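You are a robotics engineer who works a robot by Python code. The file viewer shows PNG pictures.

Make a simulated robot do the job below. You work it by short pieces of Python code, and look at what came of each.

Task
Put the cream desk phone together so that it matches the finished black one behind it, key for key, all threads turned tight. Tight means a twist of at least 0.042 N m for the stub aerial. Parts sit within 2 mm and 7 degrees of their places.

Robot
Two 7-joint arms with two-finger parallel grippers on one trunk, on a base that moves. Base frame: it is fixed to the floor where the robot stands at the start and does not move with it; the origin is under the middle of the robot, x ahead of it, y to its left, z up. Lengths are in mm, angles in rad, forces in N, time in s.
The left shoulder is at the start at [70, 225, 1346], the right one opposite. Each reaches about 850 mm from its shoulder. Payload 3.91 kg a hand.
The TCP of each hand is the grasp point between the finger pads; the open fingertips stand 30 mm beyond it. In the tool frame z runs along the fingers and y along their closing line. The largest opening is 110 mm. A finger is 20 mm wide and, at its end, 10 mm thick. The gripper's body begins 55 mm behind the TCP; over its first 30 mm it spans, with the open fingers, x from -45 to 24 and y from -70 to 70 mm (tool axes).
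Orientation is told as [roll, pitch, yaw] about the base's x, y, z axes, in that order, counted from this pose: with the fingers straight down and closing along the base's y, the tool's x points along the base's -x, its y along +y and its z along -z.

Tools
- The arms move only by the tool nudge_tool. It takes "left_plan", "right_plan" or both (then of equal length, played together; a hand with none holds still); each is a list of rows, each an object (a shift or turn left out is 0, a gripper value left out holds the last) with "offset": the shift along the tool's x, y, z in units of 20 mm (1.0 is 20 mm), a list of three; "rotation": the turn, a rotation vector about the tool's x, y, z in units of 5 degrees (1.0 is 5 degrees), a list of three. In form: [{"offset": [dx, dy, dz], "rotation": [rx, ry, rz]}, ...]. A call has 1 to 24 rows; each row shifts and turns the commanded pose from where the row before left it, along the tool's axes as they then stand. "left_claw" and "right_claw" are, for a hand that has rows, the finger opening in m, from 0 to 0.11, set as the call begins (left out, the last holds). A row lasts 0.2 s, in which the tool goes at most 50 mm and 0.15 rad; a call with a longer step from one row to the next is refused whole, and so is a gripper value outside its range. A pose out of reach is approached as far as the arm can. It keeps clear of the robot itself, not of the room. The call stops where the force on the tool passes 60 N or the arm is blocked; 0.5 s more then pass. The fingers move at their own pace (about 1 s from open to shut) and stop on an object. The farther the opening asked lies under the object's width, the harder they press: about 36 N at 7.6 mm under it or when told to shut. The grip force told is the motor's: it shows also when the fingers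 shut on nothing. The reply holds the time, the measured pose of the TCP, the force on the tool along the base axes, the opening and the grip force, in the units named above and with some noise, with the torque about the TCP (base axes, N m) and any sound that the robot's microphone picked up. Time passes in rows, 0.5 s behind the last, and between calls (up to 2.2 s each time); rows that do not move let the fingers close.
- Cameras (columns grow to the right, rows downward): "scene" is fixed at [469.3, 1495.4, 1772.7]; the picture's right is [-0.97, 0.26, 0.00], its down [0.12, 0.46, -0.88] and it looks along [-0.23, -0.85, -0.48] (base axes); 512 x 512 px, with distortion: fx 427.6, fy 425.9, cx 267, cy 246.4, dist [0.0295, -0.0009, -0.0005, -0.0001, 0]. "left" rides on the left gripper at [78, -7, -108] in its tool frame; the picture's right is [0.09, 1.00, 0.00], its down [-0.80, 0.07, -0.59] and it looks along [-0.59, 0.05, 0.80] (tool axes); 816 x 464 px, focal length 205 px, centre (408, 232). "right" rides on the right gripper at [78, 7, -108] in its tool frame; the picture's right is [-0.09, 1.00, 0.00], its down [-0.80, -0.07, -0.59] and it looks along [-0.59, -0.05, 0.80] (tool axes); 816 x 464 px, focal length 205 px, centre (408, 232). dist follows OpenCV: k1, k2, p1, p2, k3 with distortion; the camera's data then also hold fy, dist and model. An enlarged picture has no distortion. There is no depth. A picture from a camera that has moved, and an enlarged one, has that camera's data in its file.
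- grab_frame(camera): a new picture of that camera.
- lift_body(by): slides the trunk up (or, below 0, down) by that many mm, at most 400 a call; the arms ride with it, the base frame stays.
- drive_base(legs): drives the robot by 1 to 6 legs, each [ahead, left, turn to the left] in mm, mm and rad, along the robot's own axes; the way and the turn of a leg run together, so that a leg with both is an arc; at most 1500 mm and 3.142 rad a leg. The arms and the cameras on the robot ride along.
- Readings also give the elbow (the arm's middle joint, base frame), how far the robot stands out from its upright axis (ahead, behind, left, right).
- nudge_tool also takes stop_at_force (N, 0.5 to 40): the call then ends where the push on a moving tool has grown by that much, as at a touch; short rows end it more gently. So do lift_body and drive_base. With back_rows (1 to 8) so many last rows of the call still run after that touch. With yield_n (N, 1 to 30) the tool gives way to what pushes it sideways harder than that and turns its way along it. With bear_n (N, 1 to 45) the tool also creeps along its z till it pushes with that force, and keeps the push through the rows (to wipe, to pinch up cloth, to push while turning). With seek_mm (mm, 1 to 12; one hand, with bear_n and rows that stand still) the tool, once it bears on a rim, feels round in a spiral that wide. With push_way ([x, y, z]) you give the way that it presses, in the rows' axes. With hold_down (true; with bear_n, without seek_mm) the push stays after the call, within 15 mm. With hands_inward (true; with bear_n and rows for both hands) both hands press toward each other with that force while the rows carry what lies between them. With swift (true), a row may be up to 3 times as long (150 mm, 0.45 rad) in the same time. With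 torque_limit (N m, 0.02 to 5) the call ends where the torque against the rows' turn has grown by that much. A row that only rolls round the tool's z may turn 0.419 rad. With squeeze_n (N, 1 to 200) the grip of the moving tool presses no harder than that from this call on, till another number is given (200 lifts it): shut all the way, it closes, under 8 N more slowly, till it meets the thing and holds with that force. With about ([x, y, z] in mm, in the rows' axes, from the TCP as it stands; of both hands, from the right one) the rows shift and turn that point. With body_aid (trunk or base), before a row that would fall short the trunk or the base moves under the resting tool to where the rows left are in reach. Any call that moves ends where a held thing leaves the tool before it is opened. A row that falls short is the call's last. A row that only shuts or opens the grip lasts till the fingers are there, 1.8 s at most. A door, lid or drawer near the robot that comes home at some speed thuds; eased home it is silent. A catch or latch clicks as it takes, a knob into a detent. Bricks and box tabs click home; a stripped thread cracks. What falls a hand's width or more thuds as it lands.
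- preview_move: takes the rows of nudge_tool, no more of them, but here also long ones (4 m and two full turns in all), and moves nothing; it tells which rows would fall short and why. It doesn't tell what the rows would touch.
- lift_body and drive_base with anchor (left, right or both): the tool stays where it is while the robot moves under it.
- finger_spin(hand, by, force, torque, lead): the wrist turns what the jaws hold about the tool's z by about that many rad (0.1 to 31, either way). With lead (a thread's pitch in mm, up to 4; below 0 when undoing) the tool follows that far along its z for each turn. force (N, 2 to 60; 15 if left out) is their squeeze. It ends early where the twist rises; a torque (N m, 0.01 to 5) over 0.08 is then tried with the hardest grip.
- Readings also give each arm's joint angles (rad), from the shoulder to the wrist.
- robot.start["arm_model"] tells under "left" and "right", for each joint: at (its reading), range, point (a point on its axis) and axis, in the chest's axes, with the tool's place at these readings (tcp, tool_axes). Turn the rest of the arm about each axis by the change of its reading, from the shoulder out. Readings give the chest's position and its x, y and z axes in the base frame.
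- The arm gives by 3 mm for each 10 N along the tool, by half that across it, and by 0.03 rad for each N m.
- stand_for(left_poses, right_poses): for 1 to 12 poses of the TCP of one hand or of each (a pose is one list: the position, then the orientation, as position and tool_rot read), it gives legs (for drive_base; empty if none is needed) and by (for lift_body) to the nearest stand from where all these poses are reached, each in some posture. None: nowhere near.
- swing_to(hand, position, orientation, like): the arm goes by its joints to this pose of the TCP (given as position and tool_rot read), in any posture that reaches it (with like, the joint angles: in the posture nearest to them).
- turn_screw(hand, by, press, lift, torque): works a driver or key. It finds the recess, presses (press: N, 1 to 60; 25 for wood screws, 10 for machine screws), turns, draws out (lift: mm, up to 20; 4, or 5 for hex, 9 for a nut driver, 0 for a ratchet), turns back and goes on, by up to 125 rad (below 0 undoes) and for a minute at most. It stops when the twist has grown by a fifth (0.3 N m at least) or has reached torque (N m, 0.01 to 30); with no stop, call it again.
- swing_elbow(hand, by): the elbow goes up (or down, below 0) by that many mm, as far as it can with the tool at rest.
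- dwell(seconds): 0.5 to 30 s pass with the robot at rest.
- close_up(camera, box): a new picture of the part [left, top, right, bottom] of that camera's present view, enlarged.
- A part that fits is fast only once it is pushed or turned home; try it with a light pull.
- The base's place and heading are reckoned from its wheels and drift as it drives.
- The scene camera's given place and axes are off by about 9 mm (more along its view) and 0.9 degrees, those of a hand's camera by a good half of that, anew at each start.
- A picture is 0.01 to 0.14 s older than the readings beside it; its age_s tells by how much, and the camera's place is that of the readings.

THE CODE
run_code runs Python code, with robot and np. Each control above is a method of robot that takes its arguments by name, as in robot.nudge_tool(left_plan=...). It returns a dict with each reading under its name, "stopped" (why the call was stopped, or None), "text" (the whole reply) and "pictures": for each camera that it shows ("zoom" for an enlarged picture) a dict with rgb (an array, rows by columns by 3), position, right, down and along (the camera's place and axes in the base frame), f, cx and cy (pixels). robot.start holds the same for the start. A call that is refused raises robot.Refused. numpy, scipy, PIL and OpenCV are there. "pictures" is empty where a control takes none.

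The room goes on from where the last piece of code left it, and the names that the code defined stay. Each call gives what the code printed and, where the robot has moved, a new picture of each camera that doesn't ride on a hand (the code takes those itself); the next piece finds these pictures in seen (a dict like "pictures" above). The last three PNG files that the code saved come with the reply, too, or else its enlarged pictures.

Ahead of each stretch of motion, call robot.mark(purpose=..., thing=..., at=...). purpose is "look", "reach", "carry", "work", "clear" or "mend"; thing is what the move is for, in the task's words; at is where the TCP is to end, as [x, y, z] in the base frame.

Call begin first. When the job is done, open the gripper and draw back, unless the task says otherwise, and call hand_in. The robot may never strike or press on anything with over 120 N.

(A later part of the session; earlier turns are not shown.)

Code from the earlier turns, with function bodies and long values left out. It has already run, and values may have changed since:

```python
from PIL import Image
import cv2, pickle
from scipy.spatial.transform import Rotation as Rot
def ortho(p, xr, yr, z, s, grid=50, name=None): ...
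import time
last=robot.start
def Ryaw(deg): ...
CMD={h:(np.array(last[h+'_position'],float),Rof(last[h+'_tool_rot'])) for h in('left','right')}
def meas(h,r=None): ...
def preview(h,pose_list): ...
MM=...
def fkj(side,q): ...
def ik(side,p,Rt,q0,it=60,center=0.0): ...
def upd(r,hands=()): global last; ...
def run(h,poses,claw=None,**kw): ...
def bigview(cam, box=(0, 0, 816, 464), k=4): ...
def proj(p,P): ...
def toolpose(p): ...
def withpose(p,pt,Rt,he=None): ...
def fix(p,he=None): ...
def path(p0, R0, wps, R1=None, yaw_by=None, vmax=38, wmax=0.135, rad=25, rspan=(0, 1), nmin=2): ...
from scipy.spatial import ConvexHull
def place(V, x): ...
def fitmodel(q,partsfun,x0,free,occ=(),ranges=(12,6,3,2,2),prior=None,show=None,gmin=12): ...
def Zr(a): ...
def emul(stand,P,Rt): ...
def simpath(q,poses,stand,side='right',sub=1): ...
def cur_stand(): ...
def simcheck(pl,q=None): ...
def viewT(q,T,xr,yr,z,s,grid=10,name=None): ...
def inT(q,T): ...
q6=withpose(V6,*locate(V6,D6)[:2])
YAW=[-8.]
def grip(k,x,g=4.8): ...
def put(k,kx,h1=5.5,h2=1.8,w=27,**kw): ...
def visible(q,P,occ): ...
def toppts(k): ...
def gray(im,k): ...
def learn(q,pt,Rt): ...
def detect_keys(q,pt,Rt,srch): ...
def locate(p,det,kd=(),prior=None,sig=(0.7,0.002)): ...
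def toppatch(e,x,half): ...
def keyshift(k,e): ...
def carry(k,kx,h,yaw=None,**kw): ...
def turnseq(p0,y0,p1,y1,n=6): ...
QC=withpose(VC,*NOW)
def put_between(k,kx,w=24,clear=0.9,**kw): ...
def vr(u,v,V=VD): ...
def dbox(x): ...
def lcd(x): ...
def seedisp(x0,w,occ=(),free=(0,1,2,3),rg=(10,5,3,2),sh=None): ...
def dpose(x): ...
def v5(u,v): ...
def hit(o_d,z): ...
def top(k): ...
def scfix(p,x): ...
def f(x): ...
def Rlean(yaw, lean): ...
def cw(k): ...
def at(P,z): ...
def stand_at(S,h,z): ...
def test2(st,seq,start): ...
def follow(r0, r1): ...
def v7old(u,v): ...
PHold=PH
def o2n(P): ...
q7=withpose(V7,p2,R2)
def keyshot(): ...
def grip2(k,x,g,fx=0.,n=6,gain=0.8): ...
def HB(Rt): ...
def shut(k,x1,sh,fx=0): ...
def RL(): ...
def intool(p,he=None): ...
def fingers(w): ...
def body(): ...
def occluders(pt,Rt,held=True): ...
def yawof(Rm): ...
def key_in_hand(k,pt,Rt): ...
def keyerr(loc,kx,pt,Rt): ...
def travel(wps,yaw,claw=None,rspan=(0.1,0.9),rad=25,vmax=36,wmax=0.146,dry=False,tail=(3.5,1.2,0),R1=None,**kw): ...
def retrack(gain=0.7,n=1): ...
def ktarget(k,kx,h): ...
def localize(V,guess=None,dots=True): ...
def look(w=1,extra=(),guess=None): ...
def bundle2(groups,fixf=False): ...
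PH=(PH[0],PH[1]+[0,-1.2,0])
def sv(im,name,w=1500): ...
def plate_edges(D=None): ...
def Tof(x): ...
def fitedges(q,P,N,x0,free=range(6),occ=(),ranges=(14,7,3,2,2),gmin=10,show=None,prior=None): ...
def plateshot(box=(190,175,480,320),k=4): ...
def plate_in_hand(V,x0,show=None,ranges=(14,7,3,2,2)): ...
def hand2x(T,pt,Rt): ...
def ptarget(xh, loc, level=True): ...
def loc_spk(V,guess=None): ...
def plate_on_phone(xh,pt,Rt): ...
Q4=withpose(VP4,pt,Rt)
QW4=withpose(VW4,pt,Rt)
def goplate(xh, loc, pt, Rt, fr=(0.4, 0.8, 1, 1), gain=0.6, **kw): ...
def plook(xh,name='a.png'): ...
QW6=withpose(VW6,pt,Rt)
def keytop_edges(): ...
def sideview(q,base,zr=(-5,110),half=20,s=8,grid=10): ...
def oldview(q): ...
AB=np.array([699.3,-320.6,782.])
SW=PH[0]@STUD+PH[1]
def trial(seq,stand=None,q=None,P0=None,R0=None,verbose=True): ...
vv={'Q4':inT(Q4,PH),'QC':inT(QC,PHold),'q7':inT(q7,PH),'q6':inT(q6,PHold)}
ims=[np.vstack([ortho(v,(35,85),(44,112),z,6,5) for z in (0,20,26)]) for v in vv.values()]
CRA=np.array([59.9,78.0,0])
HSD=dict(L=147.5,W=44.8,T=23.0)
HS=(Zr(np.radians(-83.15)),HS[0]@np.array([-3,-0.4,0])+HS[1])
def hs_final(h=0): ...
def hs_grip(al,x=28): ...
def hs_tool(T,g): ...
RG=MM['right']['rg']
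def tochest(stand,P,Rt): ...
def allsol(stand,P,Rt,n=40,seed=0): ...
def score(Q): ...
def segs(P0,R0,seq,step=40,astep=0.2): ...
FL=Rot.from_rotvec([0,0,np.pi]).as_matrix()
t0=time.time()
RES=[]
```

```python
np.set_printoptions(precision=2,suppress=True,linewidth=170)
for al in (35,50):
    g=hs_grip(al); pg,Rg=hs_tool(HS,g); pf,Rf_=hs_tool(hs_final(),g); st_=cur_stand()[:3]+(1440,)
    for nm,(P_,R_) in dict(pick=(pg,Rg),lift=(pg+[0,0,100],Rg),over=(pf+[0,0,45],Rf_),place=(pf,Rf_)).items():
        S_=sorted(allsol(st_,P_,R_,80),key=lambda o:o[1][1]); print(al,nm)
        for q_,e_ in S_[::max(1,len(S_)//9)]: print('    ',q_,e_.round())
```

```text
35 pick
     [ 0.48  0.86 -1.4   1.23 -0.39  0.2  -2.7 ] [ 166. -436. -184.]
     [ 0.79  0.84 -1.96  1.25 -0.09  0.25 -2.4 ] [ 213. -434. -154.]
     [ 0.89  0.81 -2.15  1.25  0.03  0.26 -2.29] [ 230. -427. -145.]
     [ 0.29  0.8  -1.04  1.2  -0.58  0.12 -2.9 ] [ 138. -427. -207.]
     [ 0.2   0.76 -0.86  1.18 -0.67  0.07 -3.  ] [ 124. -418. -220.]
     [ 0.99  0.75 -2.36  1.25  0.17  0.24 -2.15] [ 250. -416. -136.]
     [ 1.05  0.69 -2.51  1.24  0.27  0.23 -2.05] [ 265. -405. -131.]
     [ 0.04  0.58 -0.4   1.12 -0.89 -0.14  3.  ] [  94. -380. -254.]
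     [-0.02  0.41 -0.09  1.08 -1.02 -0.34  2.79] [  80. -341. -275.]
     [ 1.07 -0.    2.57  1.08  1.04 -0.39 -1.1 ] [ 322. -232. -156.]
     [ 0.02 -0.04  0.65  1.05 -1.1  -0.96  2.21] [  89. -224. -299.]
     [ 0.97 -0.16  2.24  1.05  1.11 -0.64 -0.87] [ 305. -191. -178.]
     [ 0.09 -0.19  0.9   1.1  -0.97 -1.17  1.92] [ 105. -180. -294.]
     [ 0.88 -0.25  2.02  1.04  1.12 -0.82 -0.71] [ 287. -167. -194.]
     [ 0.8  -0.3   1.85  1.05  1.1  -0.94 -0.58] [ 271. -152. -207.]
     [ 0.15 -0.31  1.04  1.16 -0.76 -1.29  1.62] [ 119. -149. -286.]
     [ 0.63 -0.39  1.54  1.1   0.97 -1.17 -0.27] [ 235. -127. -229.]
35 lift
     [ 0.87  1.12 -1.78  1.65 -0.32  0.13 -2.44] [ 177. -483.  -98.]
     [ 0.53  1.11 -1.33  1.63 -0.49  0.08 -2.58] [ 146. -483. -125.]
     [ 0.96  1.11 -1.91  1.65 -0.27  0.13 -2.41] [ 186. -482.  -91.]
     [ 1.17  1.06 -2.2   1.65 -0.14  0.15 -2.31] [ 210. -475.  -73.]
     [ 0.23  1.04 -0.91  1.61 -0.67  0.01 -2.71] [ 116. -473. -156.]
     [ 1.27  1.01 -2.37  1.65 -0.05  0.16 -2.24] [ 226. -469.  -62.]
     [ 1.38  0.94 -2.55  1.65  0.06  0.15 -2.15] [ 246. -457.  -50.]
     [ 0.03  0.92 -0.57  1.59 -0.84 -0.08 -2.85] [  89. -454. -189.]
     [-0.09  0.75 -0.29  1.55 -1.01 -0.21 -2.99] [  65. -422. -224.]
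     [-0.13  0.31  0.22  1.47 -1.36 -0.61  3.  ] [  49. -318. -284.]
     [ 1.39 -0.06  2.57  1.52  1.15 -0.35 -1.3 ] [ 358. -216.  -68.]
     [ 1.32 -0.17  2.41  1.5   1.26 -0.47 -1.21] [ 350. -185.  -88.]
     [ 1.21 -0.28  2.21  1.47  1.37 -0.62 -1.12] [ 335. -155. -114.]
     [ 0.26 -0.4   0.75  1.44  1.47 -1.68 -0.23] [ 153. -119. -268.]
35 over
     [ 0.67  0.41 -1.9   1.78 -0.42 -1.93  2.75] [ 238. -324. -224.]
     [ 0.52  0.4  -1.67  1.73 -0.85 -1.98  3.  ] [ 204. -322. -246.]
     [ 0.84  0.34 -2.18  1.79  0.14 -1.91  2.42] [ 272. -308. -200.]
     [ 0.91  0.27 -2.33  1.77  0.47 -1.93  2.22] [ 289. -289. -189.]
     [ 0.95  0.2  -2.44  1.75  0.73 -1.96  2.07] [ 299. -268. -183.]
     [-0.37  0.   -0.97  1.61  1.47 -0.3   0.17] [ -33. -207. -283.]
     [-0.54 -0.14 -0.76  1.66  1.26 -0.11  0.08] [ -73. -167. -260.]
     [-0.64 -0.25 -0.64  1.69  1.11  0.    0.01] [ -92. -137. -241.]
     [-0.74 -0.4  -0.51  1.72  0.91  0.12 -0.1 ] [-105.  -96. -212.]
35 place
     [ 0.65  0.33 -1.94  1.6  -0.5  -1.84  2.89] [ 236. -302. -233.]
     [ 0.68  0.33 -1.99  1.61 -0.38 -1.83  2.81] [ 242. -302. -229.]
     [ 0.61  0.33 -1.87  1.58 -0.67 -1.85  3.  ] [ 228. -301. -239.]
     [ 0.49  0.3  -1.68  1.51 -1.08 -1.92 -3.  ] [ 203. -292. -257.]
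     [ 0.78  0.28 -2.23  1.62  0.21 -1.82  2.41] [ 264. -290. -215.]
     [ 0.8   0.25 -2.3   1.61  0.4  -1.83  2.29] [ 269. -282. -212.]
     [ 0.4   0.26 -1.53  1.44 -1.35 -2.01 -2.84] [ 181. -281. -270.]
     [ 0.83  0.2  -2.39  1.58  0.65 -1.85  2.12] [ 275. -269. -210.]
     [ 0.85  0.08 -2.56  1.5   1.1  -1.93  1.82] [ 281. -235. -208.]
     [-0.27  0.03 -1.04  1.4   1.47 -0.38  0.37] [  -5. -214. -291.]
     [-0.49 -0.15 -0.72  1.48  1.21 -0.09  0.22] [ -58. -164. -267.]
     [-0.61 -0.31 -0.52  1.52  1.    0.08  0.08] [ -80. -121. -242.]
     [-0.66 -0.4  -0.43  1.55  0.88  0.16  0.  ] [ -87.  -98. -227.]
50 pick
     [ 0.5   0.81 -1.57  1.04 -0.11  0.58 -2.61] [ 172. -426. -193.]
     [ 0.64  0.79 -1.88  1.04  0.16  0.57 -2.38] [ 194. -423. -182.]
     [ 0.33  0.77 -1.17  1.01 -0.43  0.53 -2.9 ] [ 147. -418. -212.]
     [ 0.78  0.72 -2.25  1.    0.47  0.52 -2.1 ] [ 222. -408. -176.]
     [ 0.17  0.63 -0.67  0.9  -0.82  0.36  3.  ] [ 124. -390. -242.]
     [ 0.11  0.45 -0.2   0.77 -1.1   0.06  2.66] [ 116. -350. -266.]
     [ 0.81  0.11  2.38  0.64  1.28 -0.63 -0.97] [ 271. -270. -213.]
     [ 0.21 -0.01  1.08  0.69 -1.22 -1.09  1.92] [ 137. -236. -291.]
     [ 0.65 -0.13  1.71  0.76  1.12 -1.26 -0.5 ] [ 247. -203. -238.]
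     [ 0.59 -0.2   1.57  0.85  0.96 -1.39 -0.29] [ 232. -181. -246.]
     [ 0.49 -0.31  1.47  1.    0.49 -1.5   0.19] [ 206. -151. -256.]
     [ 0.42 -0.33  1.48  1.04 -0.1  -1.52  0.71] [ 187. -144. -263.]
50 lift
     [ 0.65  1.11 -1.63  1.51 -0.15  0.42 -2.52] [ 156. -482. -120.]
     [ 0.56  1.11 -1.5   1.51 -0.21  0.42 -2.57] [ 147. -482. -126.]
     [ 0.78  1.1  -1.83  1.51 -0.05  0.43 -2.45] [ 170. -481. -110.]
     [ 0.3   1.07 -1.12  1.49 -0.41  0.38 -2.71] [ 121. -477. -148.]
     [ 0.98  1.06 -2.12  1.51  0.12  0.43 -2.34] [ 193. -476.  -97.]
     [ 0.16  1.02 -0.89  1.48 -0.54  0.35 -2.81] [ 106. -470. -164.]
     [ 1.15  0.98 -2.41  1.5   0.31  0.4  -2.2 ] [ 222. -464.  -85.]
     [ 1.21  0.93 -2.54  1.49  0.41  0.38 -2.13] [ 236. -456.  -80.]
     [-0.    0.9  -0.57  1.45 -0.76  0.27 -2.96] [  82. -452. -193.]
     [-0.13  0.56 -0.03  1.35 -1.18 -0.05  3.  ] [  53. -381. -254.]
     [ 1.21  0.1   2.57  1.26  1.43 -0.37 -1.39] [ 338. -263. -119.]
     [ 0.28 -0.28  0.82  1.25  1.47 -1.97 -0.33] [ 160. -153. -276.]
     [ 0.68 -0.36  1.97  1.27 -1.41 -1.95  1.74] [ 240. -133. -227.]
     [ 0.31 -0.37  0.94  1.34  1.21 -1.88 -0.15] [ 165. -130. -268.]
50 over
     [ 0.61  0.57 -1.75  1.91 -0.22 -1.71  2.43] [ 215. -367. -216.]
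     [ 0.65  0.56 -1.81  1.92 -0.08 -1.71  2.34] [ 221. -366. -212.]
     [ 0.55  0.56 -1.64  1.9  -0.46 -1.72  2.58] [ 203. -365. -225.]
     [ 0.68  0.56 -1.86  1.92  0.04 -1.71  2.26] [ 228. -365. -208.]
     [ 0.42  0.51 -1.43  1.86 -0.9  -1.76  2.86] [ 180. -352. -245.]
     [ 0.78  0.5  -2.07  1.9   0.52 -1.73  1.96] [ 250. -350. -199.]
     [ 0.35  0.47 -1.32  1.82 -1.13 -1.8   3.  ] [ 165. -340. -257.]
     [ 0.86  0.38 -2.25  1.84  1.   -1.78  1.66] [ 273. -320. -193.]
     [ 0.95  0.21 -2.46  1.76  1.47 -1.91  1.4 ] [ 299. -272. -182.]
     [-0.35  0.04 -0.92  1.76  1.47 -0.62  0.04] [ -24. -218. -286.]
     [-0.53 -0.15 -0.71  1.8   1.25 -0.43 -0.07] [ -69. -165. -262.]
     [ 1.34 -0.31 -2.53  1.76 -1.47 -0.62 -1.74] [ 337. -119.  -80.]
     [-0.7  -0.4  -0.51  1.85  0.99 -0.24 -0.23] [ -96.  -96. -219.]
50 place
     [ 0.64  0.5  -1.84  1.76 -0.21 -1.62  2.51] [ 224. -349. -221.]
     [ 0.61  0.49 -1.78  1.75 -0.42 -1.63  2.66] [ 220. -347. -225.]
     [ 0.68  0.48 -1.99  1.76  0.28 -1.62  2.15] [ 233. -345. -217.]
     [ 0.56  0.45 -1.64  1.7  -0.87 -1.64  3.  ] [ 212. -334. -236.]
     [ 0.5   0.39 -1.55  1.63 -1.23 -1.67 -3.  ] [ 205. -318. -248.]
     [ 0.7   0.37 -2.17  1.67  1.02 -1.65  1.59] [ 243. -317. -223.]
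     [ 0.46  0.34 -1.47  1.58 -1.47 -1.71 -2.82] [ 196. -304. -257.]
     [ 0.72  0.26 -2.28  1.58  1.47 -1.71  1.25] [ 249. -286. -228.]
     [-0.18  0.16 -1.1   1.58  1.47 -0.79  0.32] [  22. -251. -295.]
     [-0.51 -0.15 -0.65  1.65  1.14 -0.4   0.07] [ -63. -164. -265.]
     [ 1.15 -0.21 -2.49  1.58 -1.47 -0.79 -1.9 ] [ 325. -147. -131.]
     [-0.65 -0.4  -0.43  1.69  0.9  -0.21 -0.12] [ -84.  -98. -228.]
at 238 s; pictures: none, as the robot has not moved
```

```python
st_=cur_stand()[:3]+(1440,)
qa,Pa,Ra=trial([('overA',[699,-320,927],Ryaw(-10)),('A',[699,-320,857],Ryaw(-10)),('lift',[699,-320,905],Ryaw(-10)),('stud',SW+[0,0,90],Ryaw(70)),('turn',SW+[0,0,84],Ryaw(0)),('turn',SW+[0,0,84],Ryaw(-70)),('back',SW+[0,0,84],Ryaw(0))],st_,P0=CMD['right'][0]+[0,0,80],R0=CMD['right'][1])
for al in (42,45,48):
    g=hs_grip(al); g=(g[0],g[1]@FL); pg,Rg=hs_tool(HS,g); pf,Rf_=hs_tool(hs_final(),g); print(al)
    trial([('up',SW+[0,0,150],Ryaw(50)),('mid',pg+[-20,-30,130],Rlean(97,10)),('pre',pg+[0,-10,60],Rg),('grip',pg,Rg),('lift',pg+[0,0,100],Rg),('over',pf+[0,0,45],Rf_),('in',pf,Rf_),('back',pf-Rf_[:,2]*60+[0,0,20],Rf_)],st_,qa,Pa,Ra)
seq=[([699,-320,927],-10),([699,-320,857],-10),([699,-320,905],-10),(SW+[0,0,90],70),(SW+[0,0,84],0),(SW+[0,0,84],-70)]
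p,Rm=CMD['right']; print(preview('right',[emul(st_,P_,Ryaw(y_)) for P_,y_ in seq])['text'][:400])
```

```text
overA True mg 0.22 j 2 elb [  -9. -178. -287.] q6@cam -1.55 end [-0.19 -0.16  0.67  1.79 -0.04 -1.55 -0.02]
         A True mg 0.25 j 2 elb [  26. -191. -295.] q6@cam -1.48 end [-0.17 -0.12  0.67  1.56 -0.03 -1.36 -0.02]
      lift True mg 0.25 j 2 elb [  26. -191. -295.] q6@cam -1.49 end [-0.19 -0.15  0.67  1.72 -0.04 -1.49 -0.02]
      stud True mg 0.23 j 2 elb [  -5. -182. -289.] q6@cam -1.48 end [-0.5   0.06  0.03  1.91 -0.41 -1.39 -0.36]
      turn True mg 0.38 j 2 elb [ -63. -216. -271.] q6@cam -1.39 end [-0.51 -0.02 -0.04  1.9   0.19 -1.38  0.3 ]
      turn True mg 0.26 j 2 elb [ -46. -180. -275.] q6@cam -1.38 end [-0.45 -0.14 -0.08  1.85  0.77 -1.35  0.92]
      back True mg 0.28 j 2 elb [ -48. -184. -275.] q6@cam -1.38 end [-0.51 -0.02 -0.04  1.9   0.18 -1.38  0.3 ]
42
        up True mg 0.38 j 2 elb [ -72. -216. -266.] q6@cam -1.56 end [-0.55 -0.03  0.04  2.1  -0.23 -1.56 -0.24]
       mid True mg 0.09 j 2 elb [  22. -139. -285.] q6@cam -1.55 end [-0.22 -0.32  0.49  1.87 -0.67 -1.57 -1.11]
       pre False mg 0.0 j 2 elb [  49. -117. -280.] q6@cam - end [ 0.35 -0.34  1.45  1.23 -1.3  -1.58 -1.25]
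      grip True mg 0.11 j 2 elb [ 148. -154. -280.] q6@cam - end [ 0.19 -0.2   1.14  0.98 -1.01 -1.26 -1.38]
      lift False mg 0.0 j 2 elb [ 216. -124. -240.] q6@cam - end [ 0.57 -0.4   1.74  1.36 -1.47 -1.83 -1.22]
      over False mg 0.0 j 2 elb [  88. -120. -281.] q6@cam - end [ 0.84  0.41 -2.16  1.85  0.32 -1.82 -0.92]
        in True mg 0.23 j 6 elb [ 257. -313. -212.] q6@cam - end [ 0.77  0.36 -2.17  1.69  0.33 -1.73 -0.89]
      back True mg 0.06 j 6 elb [ 271. -301. -204.] q6@cam - end [ 0.82  0.32 -2.19  1.89  0.33 -1.95 -0.87]
45
        up True mg 0.38 j 2 elb [ -72. -216. -266.] q6@cam -1.56 end [-0.55 -0.03  0.04  2.1  -0.23 -1.56 -0.24]
       mid True mg 0.09 j 2 elb [  22. -139. -285.] q6@cam -1.55 end [-0.22 -0.31  0.49  1.87 -0.68 -1.56 -1.11]
       pre False mg 0.0 j 2 elb [  46. -117. -280.] q6@cam - end [ 0.39 -0.31  1.55  1.15 -1.37 -1.62 -1.24]
      grip True mg 0.14 j 2 elb [ 156. -165. -280.] q6@cam - end [ 0.22 -0.17  1.2   0.91 -1.05 -1.27 -1.39]
      lift False mg 0.0 j 2 elb [ 227. -123. -233.] q6@cam - end [ 0.62 -0.4   1.84  1.33 -1.47 -1.88 -1.28]
      over False mg 0.0 j 2 elb [  68. -119. -281.] q6@cam - end [ 0.81  0.45 -2.1   1.87  0.33 -1.78 -0.97]
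        in True mg 0.27 j 6 elb [ 250. -325. -213.] q6@cam - end [ 0.75  0.4  -2.12  1.72  0.34 -1.69 -0.94]
      back True mg 0.1 j 6 elb [ 265. -315. -204.] q6@cam - end [ 0.81  0.37 -2.14  1.92  0.33 -1.91 -0.92]
48
        up True mg 0.38 j 2 elb [ -72. -216. -266.] q6@cam -1.56 end [-0.55 -0.03  0.04  2.1  -0.23 -1.56 -0.24]
       mid True mg 0.09 j 2 elb [  22. -140. -285.] q6@cam -1.54 end [-0.22 -0.31  0.49  1.86 -0.68 -1.56 -1.11]
       pre False mg 0.0 j 2 elb [  49. -117. -280.] q6@cam - end [ 0.44 -0.28  1.65  1.1  -1.39 -1.68 -1.28]
      grip True mg 0.17 j 2 elb [ 166. -172. -278.] q6@cam - end [ 0.25 -0.15  1.27  0.84 -1.06 -1.3  -1.43]
      lift True mg 0.0 j 5 elb [ 237. -131. -228.] q6@cam - end [ 0.67 -0.37  1.94  1.28 -1.47 -1.94 -1.34]
      over False mg 0.0 j 2 elb [  49. -120. -281.] q6@cam - end [ 0.77  0.5  -2.03  1.9   0.31 -1.74 -1.01]
        in True mg 0.31 j 6 elb [ 241. -337. -215.] q6@cam - end [ 0.71  0.45 -2.04  1.74  0.31 -1.65 -0.98]
      back True mg 0.14 j 6 elb [ 256. -330. -205.] q6@cam - end [ 0.78  0.43 -2.08  1.95  0.31 -1.87 -0.95]
every row is in reach
at 238 s; pictures: scene
```

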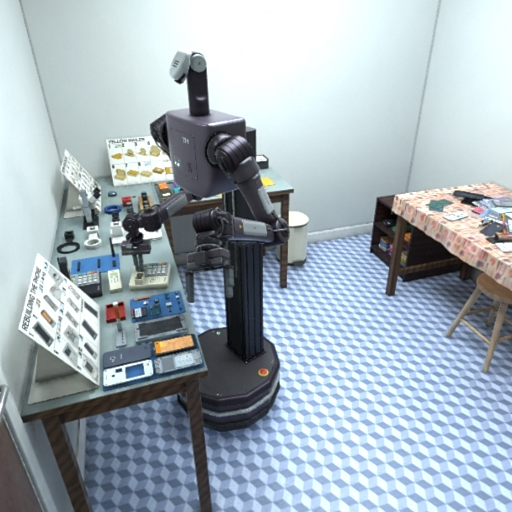

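```python
al=45; g=hs_grip(al); g=(g[0],g[1]@FL); pg,Rg=hs_tool(HS,g); pf,Rf_=hs_tool(hs_final(),g)
OA=np.array([699.3,-320.6,927])
for ya in (-10,20):
  sA=segs(OA,Ryaw(ya),[([699,-320,857],Ryaw(ya)),([699,-320,905],Ryaw(ya)),(SW+[0,0,90],Ryaw(70)),(SW+[0,0,84],Ryaw(0)),(SW+[0,0,84],Ryaw(-70)),(SW+[0,0,84],Ryaw(0))])
  sB=segs(SW+[0,0,84],Ryaw(0),[(SW+[0,0,150],Ryaw(50)),(pg+[-20,-30,130],Rlean(97,10)),(pg+[0,-10,60],Rg),(pg,Rg),(pg+[0,0,100],Rg),(pf+[0,0,45],Rf_),(pf,Rf_),(pf-Rf_[:,2]*60+[0,0,20],Rf_)])
  for q_,e_ in sorted(allsol(st_,OA,Ryaw(ya),90),key=lambda o:o[1][1]):
    if e_[1]>-170: continue
    QA=simpath(q_,sA,st_); QB=simpath(QA[-1,:7],sB,st_)
    print(ya,q_,e_.round(),'%.2f %.2f'%(score(QA),score(QB)),QA[-1,:7],QA[:,5].min().round(2))
```

```text
-10 [ 0.77  1.38 -1.58  1.74 -0.8  -0.25  2.45] [ 119. -513.  -53.] -1.00 -0.04 [-0.14  0.68 -0.46  1.8  -1.17 -0.99  2.19] -1.23
-10 [ 0.6   1.38 -1.38  1.74 -0.83 -0.27  2.43] [ 112. -513.  -59.] -1.00 -0.04 [-0.14  0.68 -0.46  1.8  -1.17 -0.99  2.19] -1.23
-10 [ 0.44  1.37 -1.2   1.73 -0.85 -0.28  2.41] [ 105. -513.  -65.] 0.00 -0.04 [-0.14  0.68 -0.46  1.8  -1.17 -0.99  2.19] -1.23
-10 [ 1.09  1.37 -1.95  1.75 -0.74 -0.22  2.5 ] [ 132. -512.  -41.] -1.00 -0.04 [-0.14  0.68 -0.46  1.8  -1.17 -0.99  2.19] -1.23
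-10 [ 0.1   1.33 -0.79  1.72 -0.92 -0.33  2.35] [  88. -510.  -83.] 0.00 -0.04 [-0.14  0.68 -0.46  1.8  -1.17 -0.99  2.19] -1.23
-10 [ 1.38  1.33 -2.29  1.75 -0.68 -0.19  2.55] [ 148. -510.  -28.] -1.00 -0.04 [-0.14  0.68 -0.46  1.8  -1.17 -0.99  2.19] -1.23
-10 [ 1.59  1.26 -2.57  1.76 -0.6  -0.15  2.61] [ 167. -505.  -13.] -1.00 -0.04 [-0.14  0.68 -0.46  1.8  -1.17 -0.99  2.19] -1.23
-10 [-0.15  1.24 -0.45  1.71 -1.01 -0.4   2.27] [  68. -503. -107.] 0.00 -0.04 [-0.14  0.68 -0.46  1.8  -1.17 -0.99  2.19] -1.23
-10 [-0.28  1.11 -0.21  1.69 -1.11 -0.5   2.18] [  47. -489. -137.] 0.00 -0.04 [-0.14  0.68 -0.46  1.8  -1.17 -0.99  2.19] -1.23
-10 [-0.34  0.84  0.09  1.65 -1.29 -0.7   2.01] [  19. -447. -193.] 0.25 -0.04 [-0.27  0.5  -0.23  1.8  -1.18 -1.13  1.98] -1.33
-10 [-0.33  0.72  0.2   1.63 -1.37 -0.81  1.94] [  13. -422. -217.] 0.19 -1.00 [-0.33  0.39 -0.12  1.8  -1.14 -1.21  1.82] -1.36
-10 [-0.29  0.54  0.36  1.61 -1.47 -0.97  1.83] [  12. -383. -247.] 0.11 -1.00 [-0.39  0.25 -0.01  1.82 -1.   -1.3   1.55] -1.38
-10 [-0.06 -0.01  0.89  1.61 -1.47 -1.54  1.2 ] [  62. -234. -300.] 0.10 -1.00 [-0.45  0.15  0.03  1.86 -0.76 -1.35  1.24] -1.38
-10 [-0.04 -0.05  0.47  1.62  1.42 -1.54 -1.26] [  73. -216. -300.] -0.21 -1.00 [-0.46 -0.13 -0.08  1.86  0.73 -1.35 -0.25] -1.35
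-10 [ 1.43 -0.08  2.35  1.74  0.8  -0.25 -2.55] [ 361. -212.  -54.] -1.00 -1.00 [ 1.51 -0.4   2.57  1.94  0.42 -0.37 -2.27] -0.44
-10 [-0.11 -0.1   0.87  1.71 -1.01 -1.55  0.77] [  47. -207. -299.] 0.25 -1.00 [-0.48  0.1   0.04  1.87 -0.57 -1.37  1.03] -1.45
-10 [-0.18 -0.12  0.55  1.77  0.56 -1.55 -0.49] [  30. -196. -297.] -0.21 -1.00 [-0.46 -0.13 -0.08  1.86  0.73 -1.35 -0.25] -1.48
-10 [-0.15 -0.14  0.8   1.76 -0.63 -1.55  0.45] [  35. -194. -297.] 0.18 -1.00 [-0.5   0.06  0.02  1.89 -0.32 -1.38  0.78] -1.48
-10 [-0.17 -0.15  0.78  1.77 -0.5  -1.55  0.34] [  31. -192. -296.] 0.15 -1.00 [-0.51  0.04  0.01  1.89 -0.22 -1.38  0.69] -1.48
-10 [-0.19 -0.16  0.7   1.79 -0.15 -1.55  0.07] [  26. -189. -295.] 0.10 -1.00 [-0.52 -0.   -0.03  1.9   0.08 -1.38  0.4 ] -1.49
20 [ 0.75  1.38 -1.55  1.74 -0.8  -0.25  1.93] [ 118. -513.  -54.] -1.00 -0.04 [-0.14  0.68 -0.46  1.8  -1.17 -0.99  2.19] -1.23
20 [ 0.56  1.38 -1.34  1.73 -0.83 -0.27  1.9 ] [ 110. -513.  -60.] -1.00 -0.04 [-0.14  0.68 -0.46  1.8  -1.17 -0.99  2.19] -1.23
20 [ 0.96  1.38 -1.8   1.74 -0.77 -0.23  1.95] [ 126. -513.  -46.] -1.00 -0.04 [-0.14  0.68 -0.46  1.8  -1.17 -0.99  2.19] -1.23
20 [ 0.31  1.36 -1.04  1.73 -0.88 -0.3   1.86] [ 100. -512.  -71.] 0.00 -0.04 [-0.14  0.68 -0.46  1.8  -1.17 -0.99  2.19] -1.23
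20 [ 1.17  1.36 -2.04  1.75 -0.73 -0.21  1.99] [ 136. -512.  -38.] -1.00 -0.04 [-0.14  0.68 -0.46  1.8  -1.17 -0.99  2.19] -1.23
20 [ 0.1   1.33 -0.79  1.72 -0.92 -0.33  1.82] [  89. -510.  -83.] 0.00 -0.04 [-0.14  0.68 -0.46  1.8  -1.17 -0.99  2.19] -1.23
20 [ 1.59  1.26 -2.57  1.76 -0.6  -0.15  2.09] [ 167. -505.  -13.] -1.00 -0.04 [-0.14  0.68 -0.46  1.8  -1.17 -0.99  2.19] -1.23
20 [-0.34  0.92  0.01  1.66 -1.24 -0.64  1.54] [  26. -462. -176.] 0.26 -1.00 [-0.29  0.46 -0.19  1.8  -1.17 -1.16  1.93] -1.34
20 [-0.34  0.79  0.14  1.64 -1.32 -0.74  1.46] [  16. -438. -202.] 0.23 -1.00 [-0.35  0.34 -0.08  1.81 -1.11 -1.24  1.74] -1.36
20 [-0.32  0.65  0.26  1.63 -1.4  -0.86  1.38] [  12. -409. -228.] 0.16 -1.00 [-0.4   0.24 -0.    1.83 -0.98 -1.31  1.51] -1.38
20 [-0.06 -0.01  0.89  1.61 -1.47 -1.54  0.68] [  62. -234. -300.] 0.10 -1.00 [-0.48  0.11  0.04  1.87 -0.6  -1.37  1.06] -1.39
20 [-0.07 -0.06  0.89  1.65 -1.3  -1.55  0.51] [  57. -222. -300.] 0.19 -1.00 [-0.48  0.09  0.03  1.88 -0.53 -1.37  0.98] -1.39
20 [-0.05 -0.05  0.46  1.63  1.38 -1.54 -1.74] [  69. -215. -300.] -0.21 -1.00 [-0.46 -0.13 -0.08  1.86  0.73 -1.35 -0.25] -1.35
20 [-0.09 -0.08  0.88  1.68 -1.15 -1.55  0.37] [  52. -214. -299.] 0.24 -1.00 [-0.49  0.08  0.03  1.88 -0.46 -1.37  0.92] -1.42
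20 [-0.12 -0.11  0.86  1.72 -0.95 -1.55  0.19] [  45. -204. -299.] 0.21 -1.00 [-0.5   0.06  0.02  1.89 -0.34 -1.38  0.8 ] -1.46
20 [-0.16 -0.11  0.52  1.75  0.71 -1.55 -1.14] [  35. -199. -297.] -0.21 -1.00 [-0.46 -0.13 -0.08  1.86  0.73 -1.35 -0.25] -1.47
20 [-0.15 -0.14  0.82  1.75 -0.71 -1.55 -0.02] [  37. -196. -297.] 0.18 -1.00 [-0.51  0.03 -0.    1.9  -0.17 -1.38  0.63] -1.47
20 [-0.18 -0.13  0.56  1.77  0.52 -1.55 -0.98] [  29. -195. -296.] -0.21 -1.00 [-0.46 -0.13 -0.08  1.86  0.73 -1.35 -0.25] -1.48
20 [-0.19 -0.14  0.59  1.78  0.34 -1.55 -0.84] [  26. -192. -296.] -0.21 -1.00 [-0.46 -0.13 -0.08  1.86  0.73 -1.35 -0.25] -1.49
20 [-0.17 -0.15  0.76  1.78 -0.42 -1.55 -0.25] [  30. -191. -296.] 0.11 -1.00 [-0.52 -0.   -0.03  1.9   0.07 -1.38  0.41] -1.48
20 [-0.18 -0.16  0.73  1.78 -0.29 -1.55 -0.35] [  27. -189. -296.] 0.08 -1.00 [-0.51 -0.02 -0.04  1.9   0.18 -1.38  0.3 ] -1.49
20 [-0.19 -0.16  0.68  1.79 -0.06 -1.55 -0.53] [  25. -189. -295.] -0.01 -1.00 [-0.5  -0.05 -0.07  1.89  0.4  -1.38  0.09] -1.49
20 [ 1.28 -0.21  2.16  1.71  0.96 -0.36 -2.94] [ 347. -176.  -94.] -1.00 -1.00 [ 1.51 -0.4   2.57  1.94  0.42 -0.37 -2.27] -0.46
at 238 s; pictures: none, as the robot has not moved
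```

```python
def fkw(q,stand):
    bx,by,hd,cz=stand; x,Rr,P,J=fkj('right',q); M=Zr(hd); o=np.array([bx,by,cz])
    return M@(x+[4,0,0])+o,M@Rr,(P+[4,0,0])@M.T+o
def swingsim(qa,qb,stand,n=9):
    for f in np.linspace(0,1,n):
        q=qa+(qb-qa)*f; x,Rr,P=fkw(q,stand); print('   ',x.round(),'tip',(x+30*Rr[:,2]).round(),'z',Rr[:,2],'yaw %.0f'%yawof(Rr),'cam',(x+Rr@[82,12,-112]).round(),'elb',P[3].round(),'q6,7',q[5:])
qn=np.array(last['right_joint angles'])
OA2=np.array([699.3,-320.6,935])
for ya in (-10,):
    qe,ok,Pj=ik('right',*tochest(st_,OA2,Ryaw(ya)),[-0.34,0.84,0.09,1.65,-1.29,-0.7,2.01]); print(qe,ok)
    swingsim(qn,qe,st_)
qa,Pa,Ra=trial([('A',[699,-320,857],Ryaw(-10)),('lift',[699,-320,905],Ryaw(-10)),('stud',SW+[0,0,90],Ryaw(70)),('turn',SW+[0,0,84],Ryaw(0)),('turn',SW+[0,0,84],Ryaw(-50)),('back',SW+[0,0,84],Ryaw(20))],st_,qe,OA2,Ryaw(-10))
_=trial([('up',SW+[0,0,150],Ryaw(50)),('mid',pg+[-20,-30,130],Rlean(97,25)),('pre',pg+[0,-10,60],Rg),('grip',pg,Rg),('lift',pg+[0,0,100],Rg),('over',pf+[0,0,45],Rf_),('in',pf,Rf_),('back',pf-Rf_[:,2]*60+[0,0,20],Rf_)],st_,qa,Pa,Ra)
```

```text
[-0.34  0.85  0.11  1.67 -1.32 -0.7   2.04] True
    [ 580. -113.  928.] tip [ 581. -113.  898.] z [ 0.02  0.   -1.  ] yaw -97 cam [ 601.  -34. 1041.] elb [ 313. -307. 1159.] q6,7 [-1.45  1.47]
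    [ 630. -142.  919.] tip [ 635. -144.  890.] z [ 0.16 -0.08 -0.98] yaw -85 cam [ 618.  -51. 1024.] elb [ 330. -332. 1160.] q6,7 [-1.36  1.54]
    [ 673. -161.  914.] tip [ 681. -164.  886.] z [ 0.27 -0.1  -0.96] yaw -71 cam [ 631.  -69. 1010.] elb [ 348. -357. 1164.] q6,7 [-1.26  1.61]
    [ 706. -176.  911.] tip [ 716. -179.  883.] z [ 0.35 -0.08 -0.93] yaw -58 cam [638. -92. 998.] elb [ 366. -381. 1172.] q6,7 [-1.17  1.68]
    [ 726. -191.  908.] tip [ 737. -192.  880.] z [ 0.38 -0.03 -0.92] yaw -45 cam [ 640. -120.  991.] elb [ 385. -404. 1182.] q6,7 [-1.07  1.76]
    [ 734. -210.  905.] tip [ 745. -210.  877.] z [ 0.36  0.02 -0.93] yaw -33 cam [ 638. -155.  989.] elb [ 404. -425. 1195.] q6,7 [-0.98  1.83]
    [ 731. -238.  906.] tip [ 739. -236.  878.] z [ 0.28  0.05 -0.96] yaw -24 cam [ 633. -197.  997.] elb [ 422. -444. 1211.] q6,7 [-0.89  1.9 ]
    [ 718. -275.  915.] tip [ 723. -273.  885.] z [ 0.15  0.04 -0.99] yaw -16 cam [ 626. -245. 1015.] elb [ 441. -461. 1229.] q6,7 [-0.79  1.97]
    [ 699. -321.  935.] tip [ 699. -321.  905.] z [ 0.  0. -1.] yaw -10 cam [ 621. -295. 1047.] elb [ 458. -476. 1250.] q6,7 [-0.7   2.04]
         A True mg 0.22 j 5 elb [  27. -429. -214.] q6@cam - end [-0.27  0.76 -0.05  1.44 -1.04 -0.71  1.77]
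      lift True mg 0.25 j 5 elb [  23. -435. -207.] q6@cam - end [-0.32  0.81  0.05  1.59 -1.21 -0.72  1.93]
      stud True mg 0.26 j 5 elb [  65. -416. -228.] q6@cam - end [-0.08  0.74 -0.54  1.82 -1.18 -0.95  1.06]
      turn True mg 0.27 j 5 elb [  13. -359. -261.] q6@cam - end [-0.27  0.49 -0.22  1.8  -1.18 -1.14  1.96]
      turn True mg 0.3 j 5 elb [ -26. -296. -275.] q6@cam - end [-0.39  0.25 -0.01  1.82 -1.   -1.3   2.42]
      back True mg 0.28 j 5 elb [ -22. -304. -275.] q6@cam - end [-0.21  0.59 -0.33  1.8  -1.18 -1.07  1.73]
        up True mg 0.0 j 5 elb [  36. -386. -250.] q6@cam - end [ 0.06  0.83 -0.6   1.99 -1.47 -0.87  1.78]
       mid True mg 0.13 j 5 elb [  86. -447. -198.] q6@cam -0.34 end [-0.03  1.04 -0.54  1.8  -0.9  -0.25  0.45]
       pre True mg 0.63 j 5 elb [  89. -437. -208.] q6@cam -0.15 end [ 0.03  0.84 -0.6   1.33 -0.78  0.19  0.1 ]
      grip True mg 0.69 j 5 elb [ 118. -401. -235.] q6@cam 0.21 end [ 0.15  0.68 -0.71  1.02 -0.76  0.26 -0.04]
      lift True mg 0.67 j 5 elb [ 107. -413. -228.] q6@cam 0.14 end [-0.02  0.9  -0.53  1.5  -0.8   0.14  0.2 ]
      over True mg 0.21 j 6 elb [ 211. -351. -229.] q6@cam -1.8 end [ 0.57  0.51 -1.68  1.86 -0.57 -1.8  -0.41]
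        in True mg 0.26 j 6 elb [ 226. -330. -229.] q6@cam -1.75 end [ 0.62  0.43 -1.81  1.7  -0.57 -1.7  -0.31]
      back True mg 0.08 j 6 elb [ 218. -334. -233.] q6@cam -1.93 end [ 0.49  0.46 -1.67  1.91 -0.56 -1.93 -0.42]
at 238 s; pictures: none, as the robot has not moved
```

```python
robot.mark(purpose='clear',thing='face plate',at=(CMD['right'][0]+[0,0,80]).round(1).tolist())
p,Rm=CMD['right']
r=run('right',[(p,Rm)],30)
r=upd(robot.lift_body(by=80),('right','left')); print(r['stopped'],meas('right')[0],r['chest position'],r['right_joint angles'],r.get('heard'))
st_=cur_stand(); qn=np.array(last['right_joint angles'])
OA2=np.array([699.3,-320.6,950])
qe,ok,Pj=ik('right',*tochest(st_,OA2,Ryaw(-10)),[-0.34,0.92,0.05,1.7,-1.29,-0.65,2.05]); print(qe,ok)
def grip_pts(w):
    P=[[x_,s*(w/2+t),z_] for x_ in(-10,10) for s in(-1,1) for t in(0,11) for z_ in np.linspace(30,-55,10)]
    P+=[[x_,y_,z_] for x_ in(-24,0,24) for y_ in np.linspace(-70,70,9) for z_ in(-55,-85)]+[[-45,y_,z_] for y_ in(-22,22) for z_ in(-55,-85)]
    P+=[[82+a,12+b,-112+c] for a in(-15,15) for b in(-15,15) for c in(-17,17)]
    return np.array(P,float)
def dseg(W,base,h):
    d=W-np.array(base); d[:,2]-=np.clip(d[:,2],0,h); return np.linalg.norm(d,axis=1).min()
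cl=[]
for f in np.linspace(0,1,41):
    x,Rr,P=fkw(qn+(qe-qn)*f,st_); cl.append(dseg(grip_pts(30)@Rr.T+x,AB,104))
print(np.round(cl))
VU=bigview('right',(200,0,560,300),4); ptu,Rtu,info=loc_spk(VU); QU=withpose(VU,ptu,Rtu); print(ptu,info); sv(VU['rgb'][::-1,::-1],'a.png',1300)
```

```text
right pos [ 580.4 -114.2  846.8] err [ 0.3  0.3 -0.4] rot err [0. 0. 0.] F [0.6, 0.3, -0.2] w 29.6 gf 0.1 stop None t 238.9
None [ 581.4 -113.6  926.6] [243.0, -80.8, 1439.6] [-0.417, 0.059, -0.372, 1.93, 1.038, -1.45, 1.48] None
[-0.36  0.93  0.09  1.72 -1.33 -0.64  2.12] True
[207. 202. 195. 186. 179. 172. 167. 161. 156. 149. 142. 136. 131. 127. 124. 121. 118. 112. 107. 101.  96.  92.  88.  85.  82.  80.  78.  77.  75.  74.  72.  64.  57.
  48.  39.  30.  22.  18.  22.  29.  38.]
[ 582.07 -113.22  925.23] {'n': (45, 0), 'rms': 0.8, 'd': [0.9, 0.9, 0.1], 'sd': [0.33, 0.29, 0.4]}
at 240 s; pictures: scene, a.png
```

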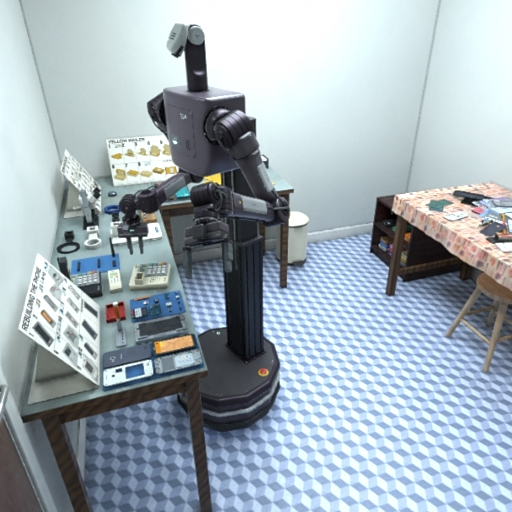

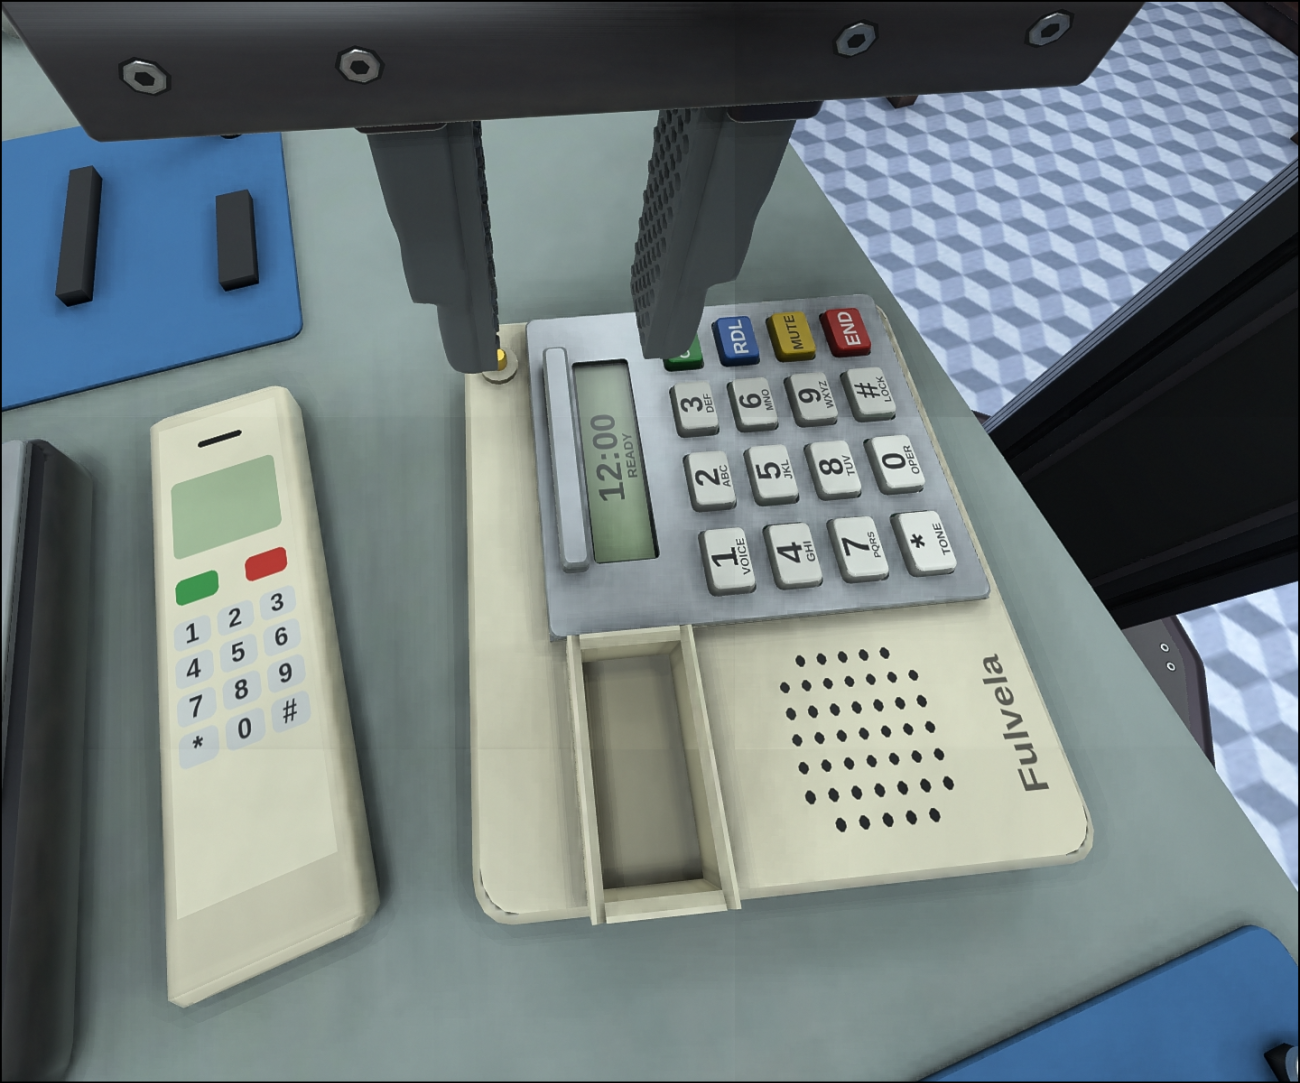

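```python
OA2=np.array([699.3,-320.6,965])
qe,ok,Pj=ik('right',*tochest(st_,OA2,Ryaw(-10)),[-0.34,1.0,0.02,1.75,-1.29,-0.58,2.1]); print(qe,ok)
cl=[]
for f in np.linspace(0,1,41):
    x,Rr,P=fkw(qn+(qe-qn)*f,st_); cl.append(dseg(grip_pts(30)@Rr.T+x,AB,104))
print(min(cl))
qa,Pa,Ra=trial([('A',[699,-320,857],Ryaw(-10)),('lift',[699,-320,905],Ryaw(-10)),('stud',SW+[0,0,90],Ryaw(70)),('turn',SW+[0,0,84],Ryaw(0)),('turn',SW+[0,0,84],Ryaw(-50)),('back',SW+[0,0,84],Ryaw(20))],st_,qe,OA2,Ryaw(-10))
assert ok and min(cl)>25
robot.mark(purpose='reach',thing='stub aerial',at=[699.3,-320.6,857])
r=upd(robot.swing_to(hand='right',position=OA2.tolist(),orientation=[0,0,float(np.radians(-10))],like=qe.tolist()),('right',))
print(r['stopped'],meas('right')[0],r['right_tool_rot'],r['right_joint angles'],r['chest position'],r['t'],r["right joints allow a turn about the tool's z of"])
YAW[0]=-10
VA1=bigview('right',(300,130,520,300),5); sv(VA1['rgb'][::-1,::-1],'a.png',1100)
```

```text
[-0.37  1.01  0.07  1.77 -1.33 -0.58  2.2 ] True
31.480412550194966
         A True mg 0.2 j 5 elb [  37. -446. -198.] q6@cam - end [-0.24  0.85 -0.16  1.45 -1.01 -0.63  1.86]
      lift True mg 0.31 j 5 elb [  33. -453. -189.] q6@cam - end [-0.31  0.92 -0.06  1.6  -1.15 -0.63  2.01]
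      stud True mg 0.3 j 5 elb [  77. -426. -220.] q6@cam - end [-0.02  0.78 -0.62  1.82 -1.17 -0.91  1.11]
      turn True mg 0.28 j 5 elb [  29. -380. -252.] q6@cam - end [-0.22  0.57 -0.31  1.8  -1.19 -1.08  2.07]
      turn True mg 0.28 j 5 elb [ -12. -320. -273.] q6@cam - end [-0.35  0.33 -0.07  1.81 -1.11 -1.25  2.6 ]
      back True mg 0.28 j 5 elb [  -7. -328. -271.] q6@cam - end [-0.16  0.66 -0.43  1.8  -1.17 -1.01  1.82]
Traceback (most recent call last):
  File "code147", line 11, in <module>
    print(r['stopped'],meas('right')[0],r['right_tool_rot'],r['right_joint angles'],r['chest position'],r['t'],r["right joints allow a turn about the tool's z of"])
                                                                                                               ~^^^^^^^^^^^^^^^^^^^^^^^^^^^^^^^^^^^^^^^^^^^^^^^^^^^
KeyError: "right joints allow a turn about the tool's z of"
at 245 s; pictures: scene
```

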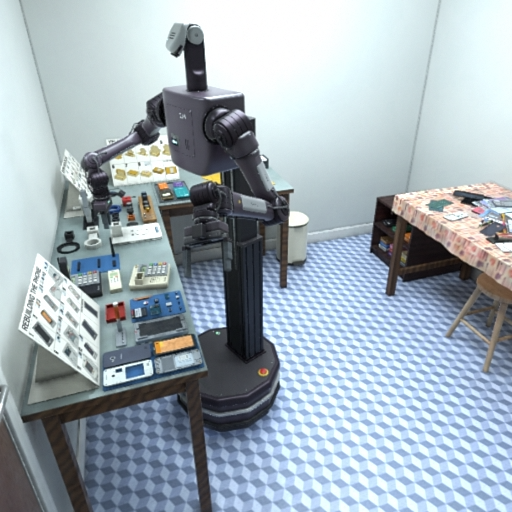

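```python
print(last['text'][last['text'].find('right_position'):])
YAW[0]=-10
VA1=bigview('right',(310,110,520,300),5); sv(VA1['rgb'][::-1,::-1],'a.png',1000)
AD=dict(r0=6.7,r1=6.45,r2=4.25,h=101.5)
def ring(r,z,n=24): a=np.arange(n)*2*np.pi/n; return np.stack([r*np.cos(a),r*np.sin(a),np.full(n,z)],1)
def aerparts(x,D=None):
    D=D or AD
    return [place(V,x) for V in (np.vstack([ring(D['r0'],0.3),ring(D['r0'],10)]),np.vstack([ring(D['r1'],10),ring(D['r1']-0.05,20),ring(D['r2'],D['h'])]))]
def gam(q,g=0.6): return dict(q,rgb=np.clip(255*(q['rgb']/255.)**g,0,255).astype(np.uint8))
qa1=fix(VA1); sh=[]
xa=fitmodel(qa1,aerparts,np.r_[AB,0,0,0],(0,1),ranges=(24,12,6,3,2),show=sh); print(xa)
Image.fromarray(sh[0]).save('b.png')
```

```text
right_position: [699.8, -321.6, 963.1]
right_tool_rot: [-0.001, 0.004, -0.169]
right_force: [0.1, 0.0, -0.7]
right_torque: [-0.01, -0.03, 0.0]
right_width: 29.6
right_finger_force: 0.1
right_joint angles: [-0.384, 1.025, 0.061, 1.787, -1.316, -0.571, 2.217]
right_elbow: [481.8, -503.8, 1290.8]
trunk travel left (down, up): [-935.0, 5.0]
robot x, y, heading: [240.6, -82.6, 0.454]
stands out: [434.0, 265.0, 579.0, 554.0]
chest position: [243.7, -82.3, 1442.1]
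chest axes: [[0.8977, 0.4407, -0.0018], [-0.4407, 0.8977, 0.0005], [0.0019, 0.0003, 1.0]]
stops so far: 1
(array([ 699.19, -318.99,  782.  ,    0.  ,    0.  ,    0.  ]), 0.3866694984666573, 106, 0.8962264150943396)
at 245 s; pictures: a.png, b.png
```

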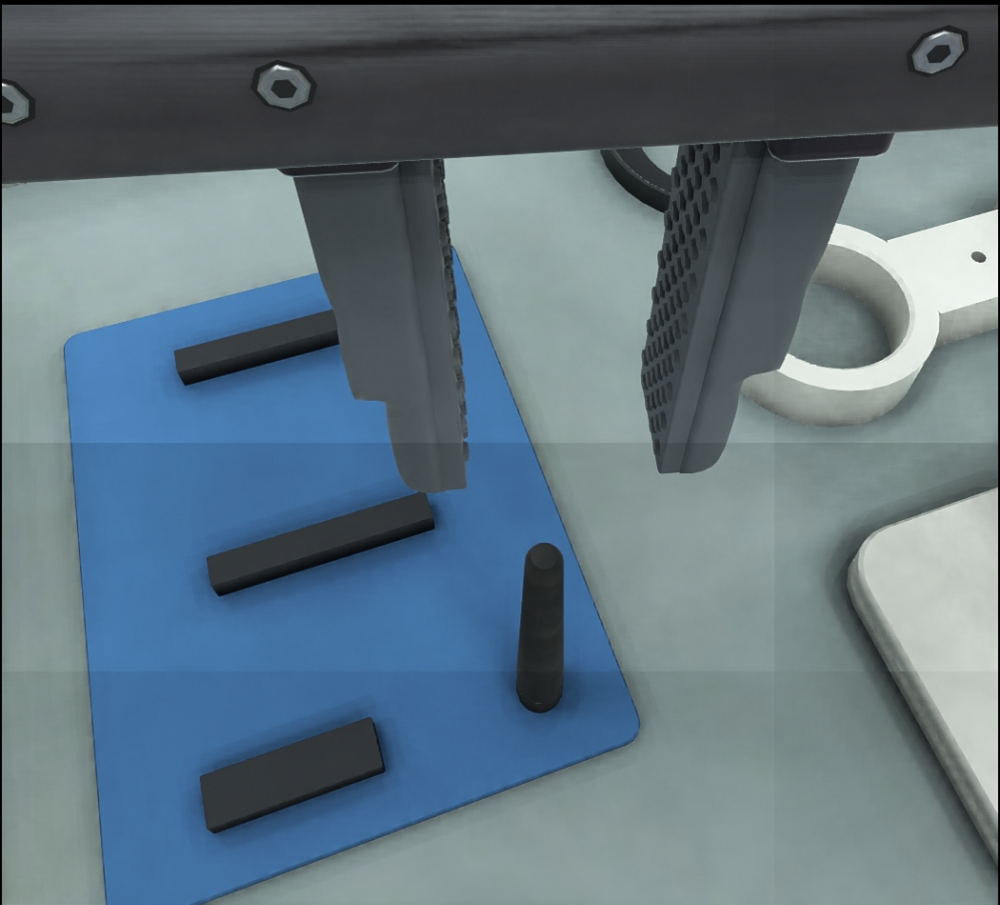

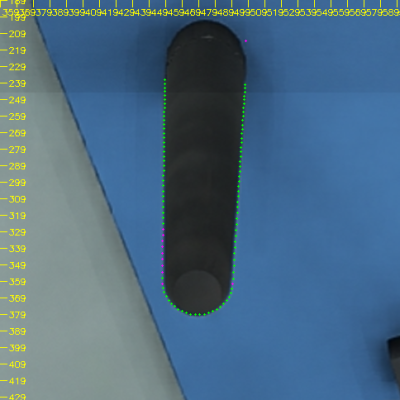

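```python
pt,Rt=toolpose(VA1); p,Rm=CMD['right']; print(pt,p)
dest=np.r_[(xa[0][:2]+AB[:2])/2+[0,0.4],863]
pl=path(p,Rm,[np.r_[dest[:2],925],dest+[0,0,4]],Ryaw(-10),vmax=32,rad=10,rspan=(0,0.4)); pl+=[(dest+[0,0,1],Ryaw(-10)),(dest,Ryaw(-10))]
simcheck(pl); assert 'every row' in preview('right',pl)['text']
r=run('right',pl)
def aerlook(x0,free=(0,1),name='a.png',ranges=(16,8,4,2,2),box=(345,150,481,305),prior=None):
    V=bigview('right',box,6); pt,Rt=toolpose(V); q=intool(V); sh=[]
    xr=fitmodel(gam(q),aerparts,x0,free,fingers(last['right_width']),ranges=ranges,show=sh,gmin=8,prior=prior)
    print('  aerial in hand',xr[0][:3],np.degrees(xr[0][4:]),xr[1:],'tool tilt',np.degrees(Rot.from_matrix(HB(Rt)@Zr(-np.radians(yawof(Rt)))).as_rotvec()))
    im=gam(V)['rgb'].copy()
    for Vv in aerparts(xr[0]):
        U=proj(q,Vv); cv2.polylines(im,[(U[ConvexHull(U).vertices]*16).astype(np.int32)],True,(0,255,0),1,cv2.LINE_AA,4)
    sv(im[::-1,::-1],name,1100); return V,xr[0]
pt,Rt=meas('right'); x0=hand2x((np.eye(3),np.r_[xa[0][:2],782]),pt,Rt); x0[3:]=0
VA2,xa2=aerlook(x0)
```

```text
[ 700.96 -320.9   964.4 ] [ 699.8 -321.6  963.1]
  sim n 7 True mg 0.19 j 5 elb [  38. -448. -195.] q6@cam - end [-0.24  0.86 -0.17  1.46 -1.02 -0.63  1.88]
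right pos [ 699.5 -317.1  865.5] err [0.26 2.3  2.5 ] rot err [-1.87 -4.75 -5.47] F [-0.1, -0.8, -0.6] w 29.6 gf 0.1 stop None t 246.4
  aerial in hand [ -0.22  -1.31 -83.5 ] [0. 0.] (0.5703442160914591, 274, 0.6605839416058394) tool tilt [-0.16 -0.25  0.  ]
at 246 s; pictures: scene, a.png
```

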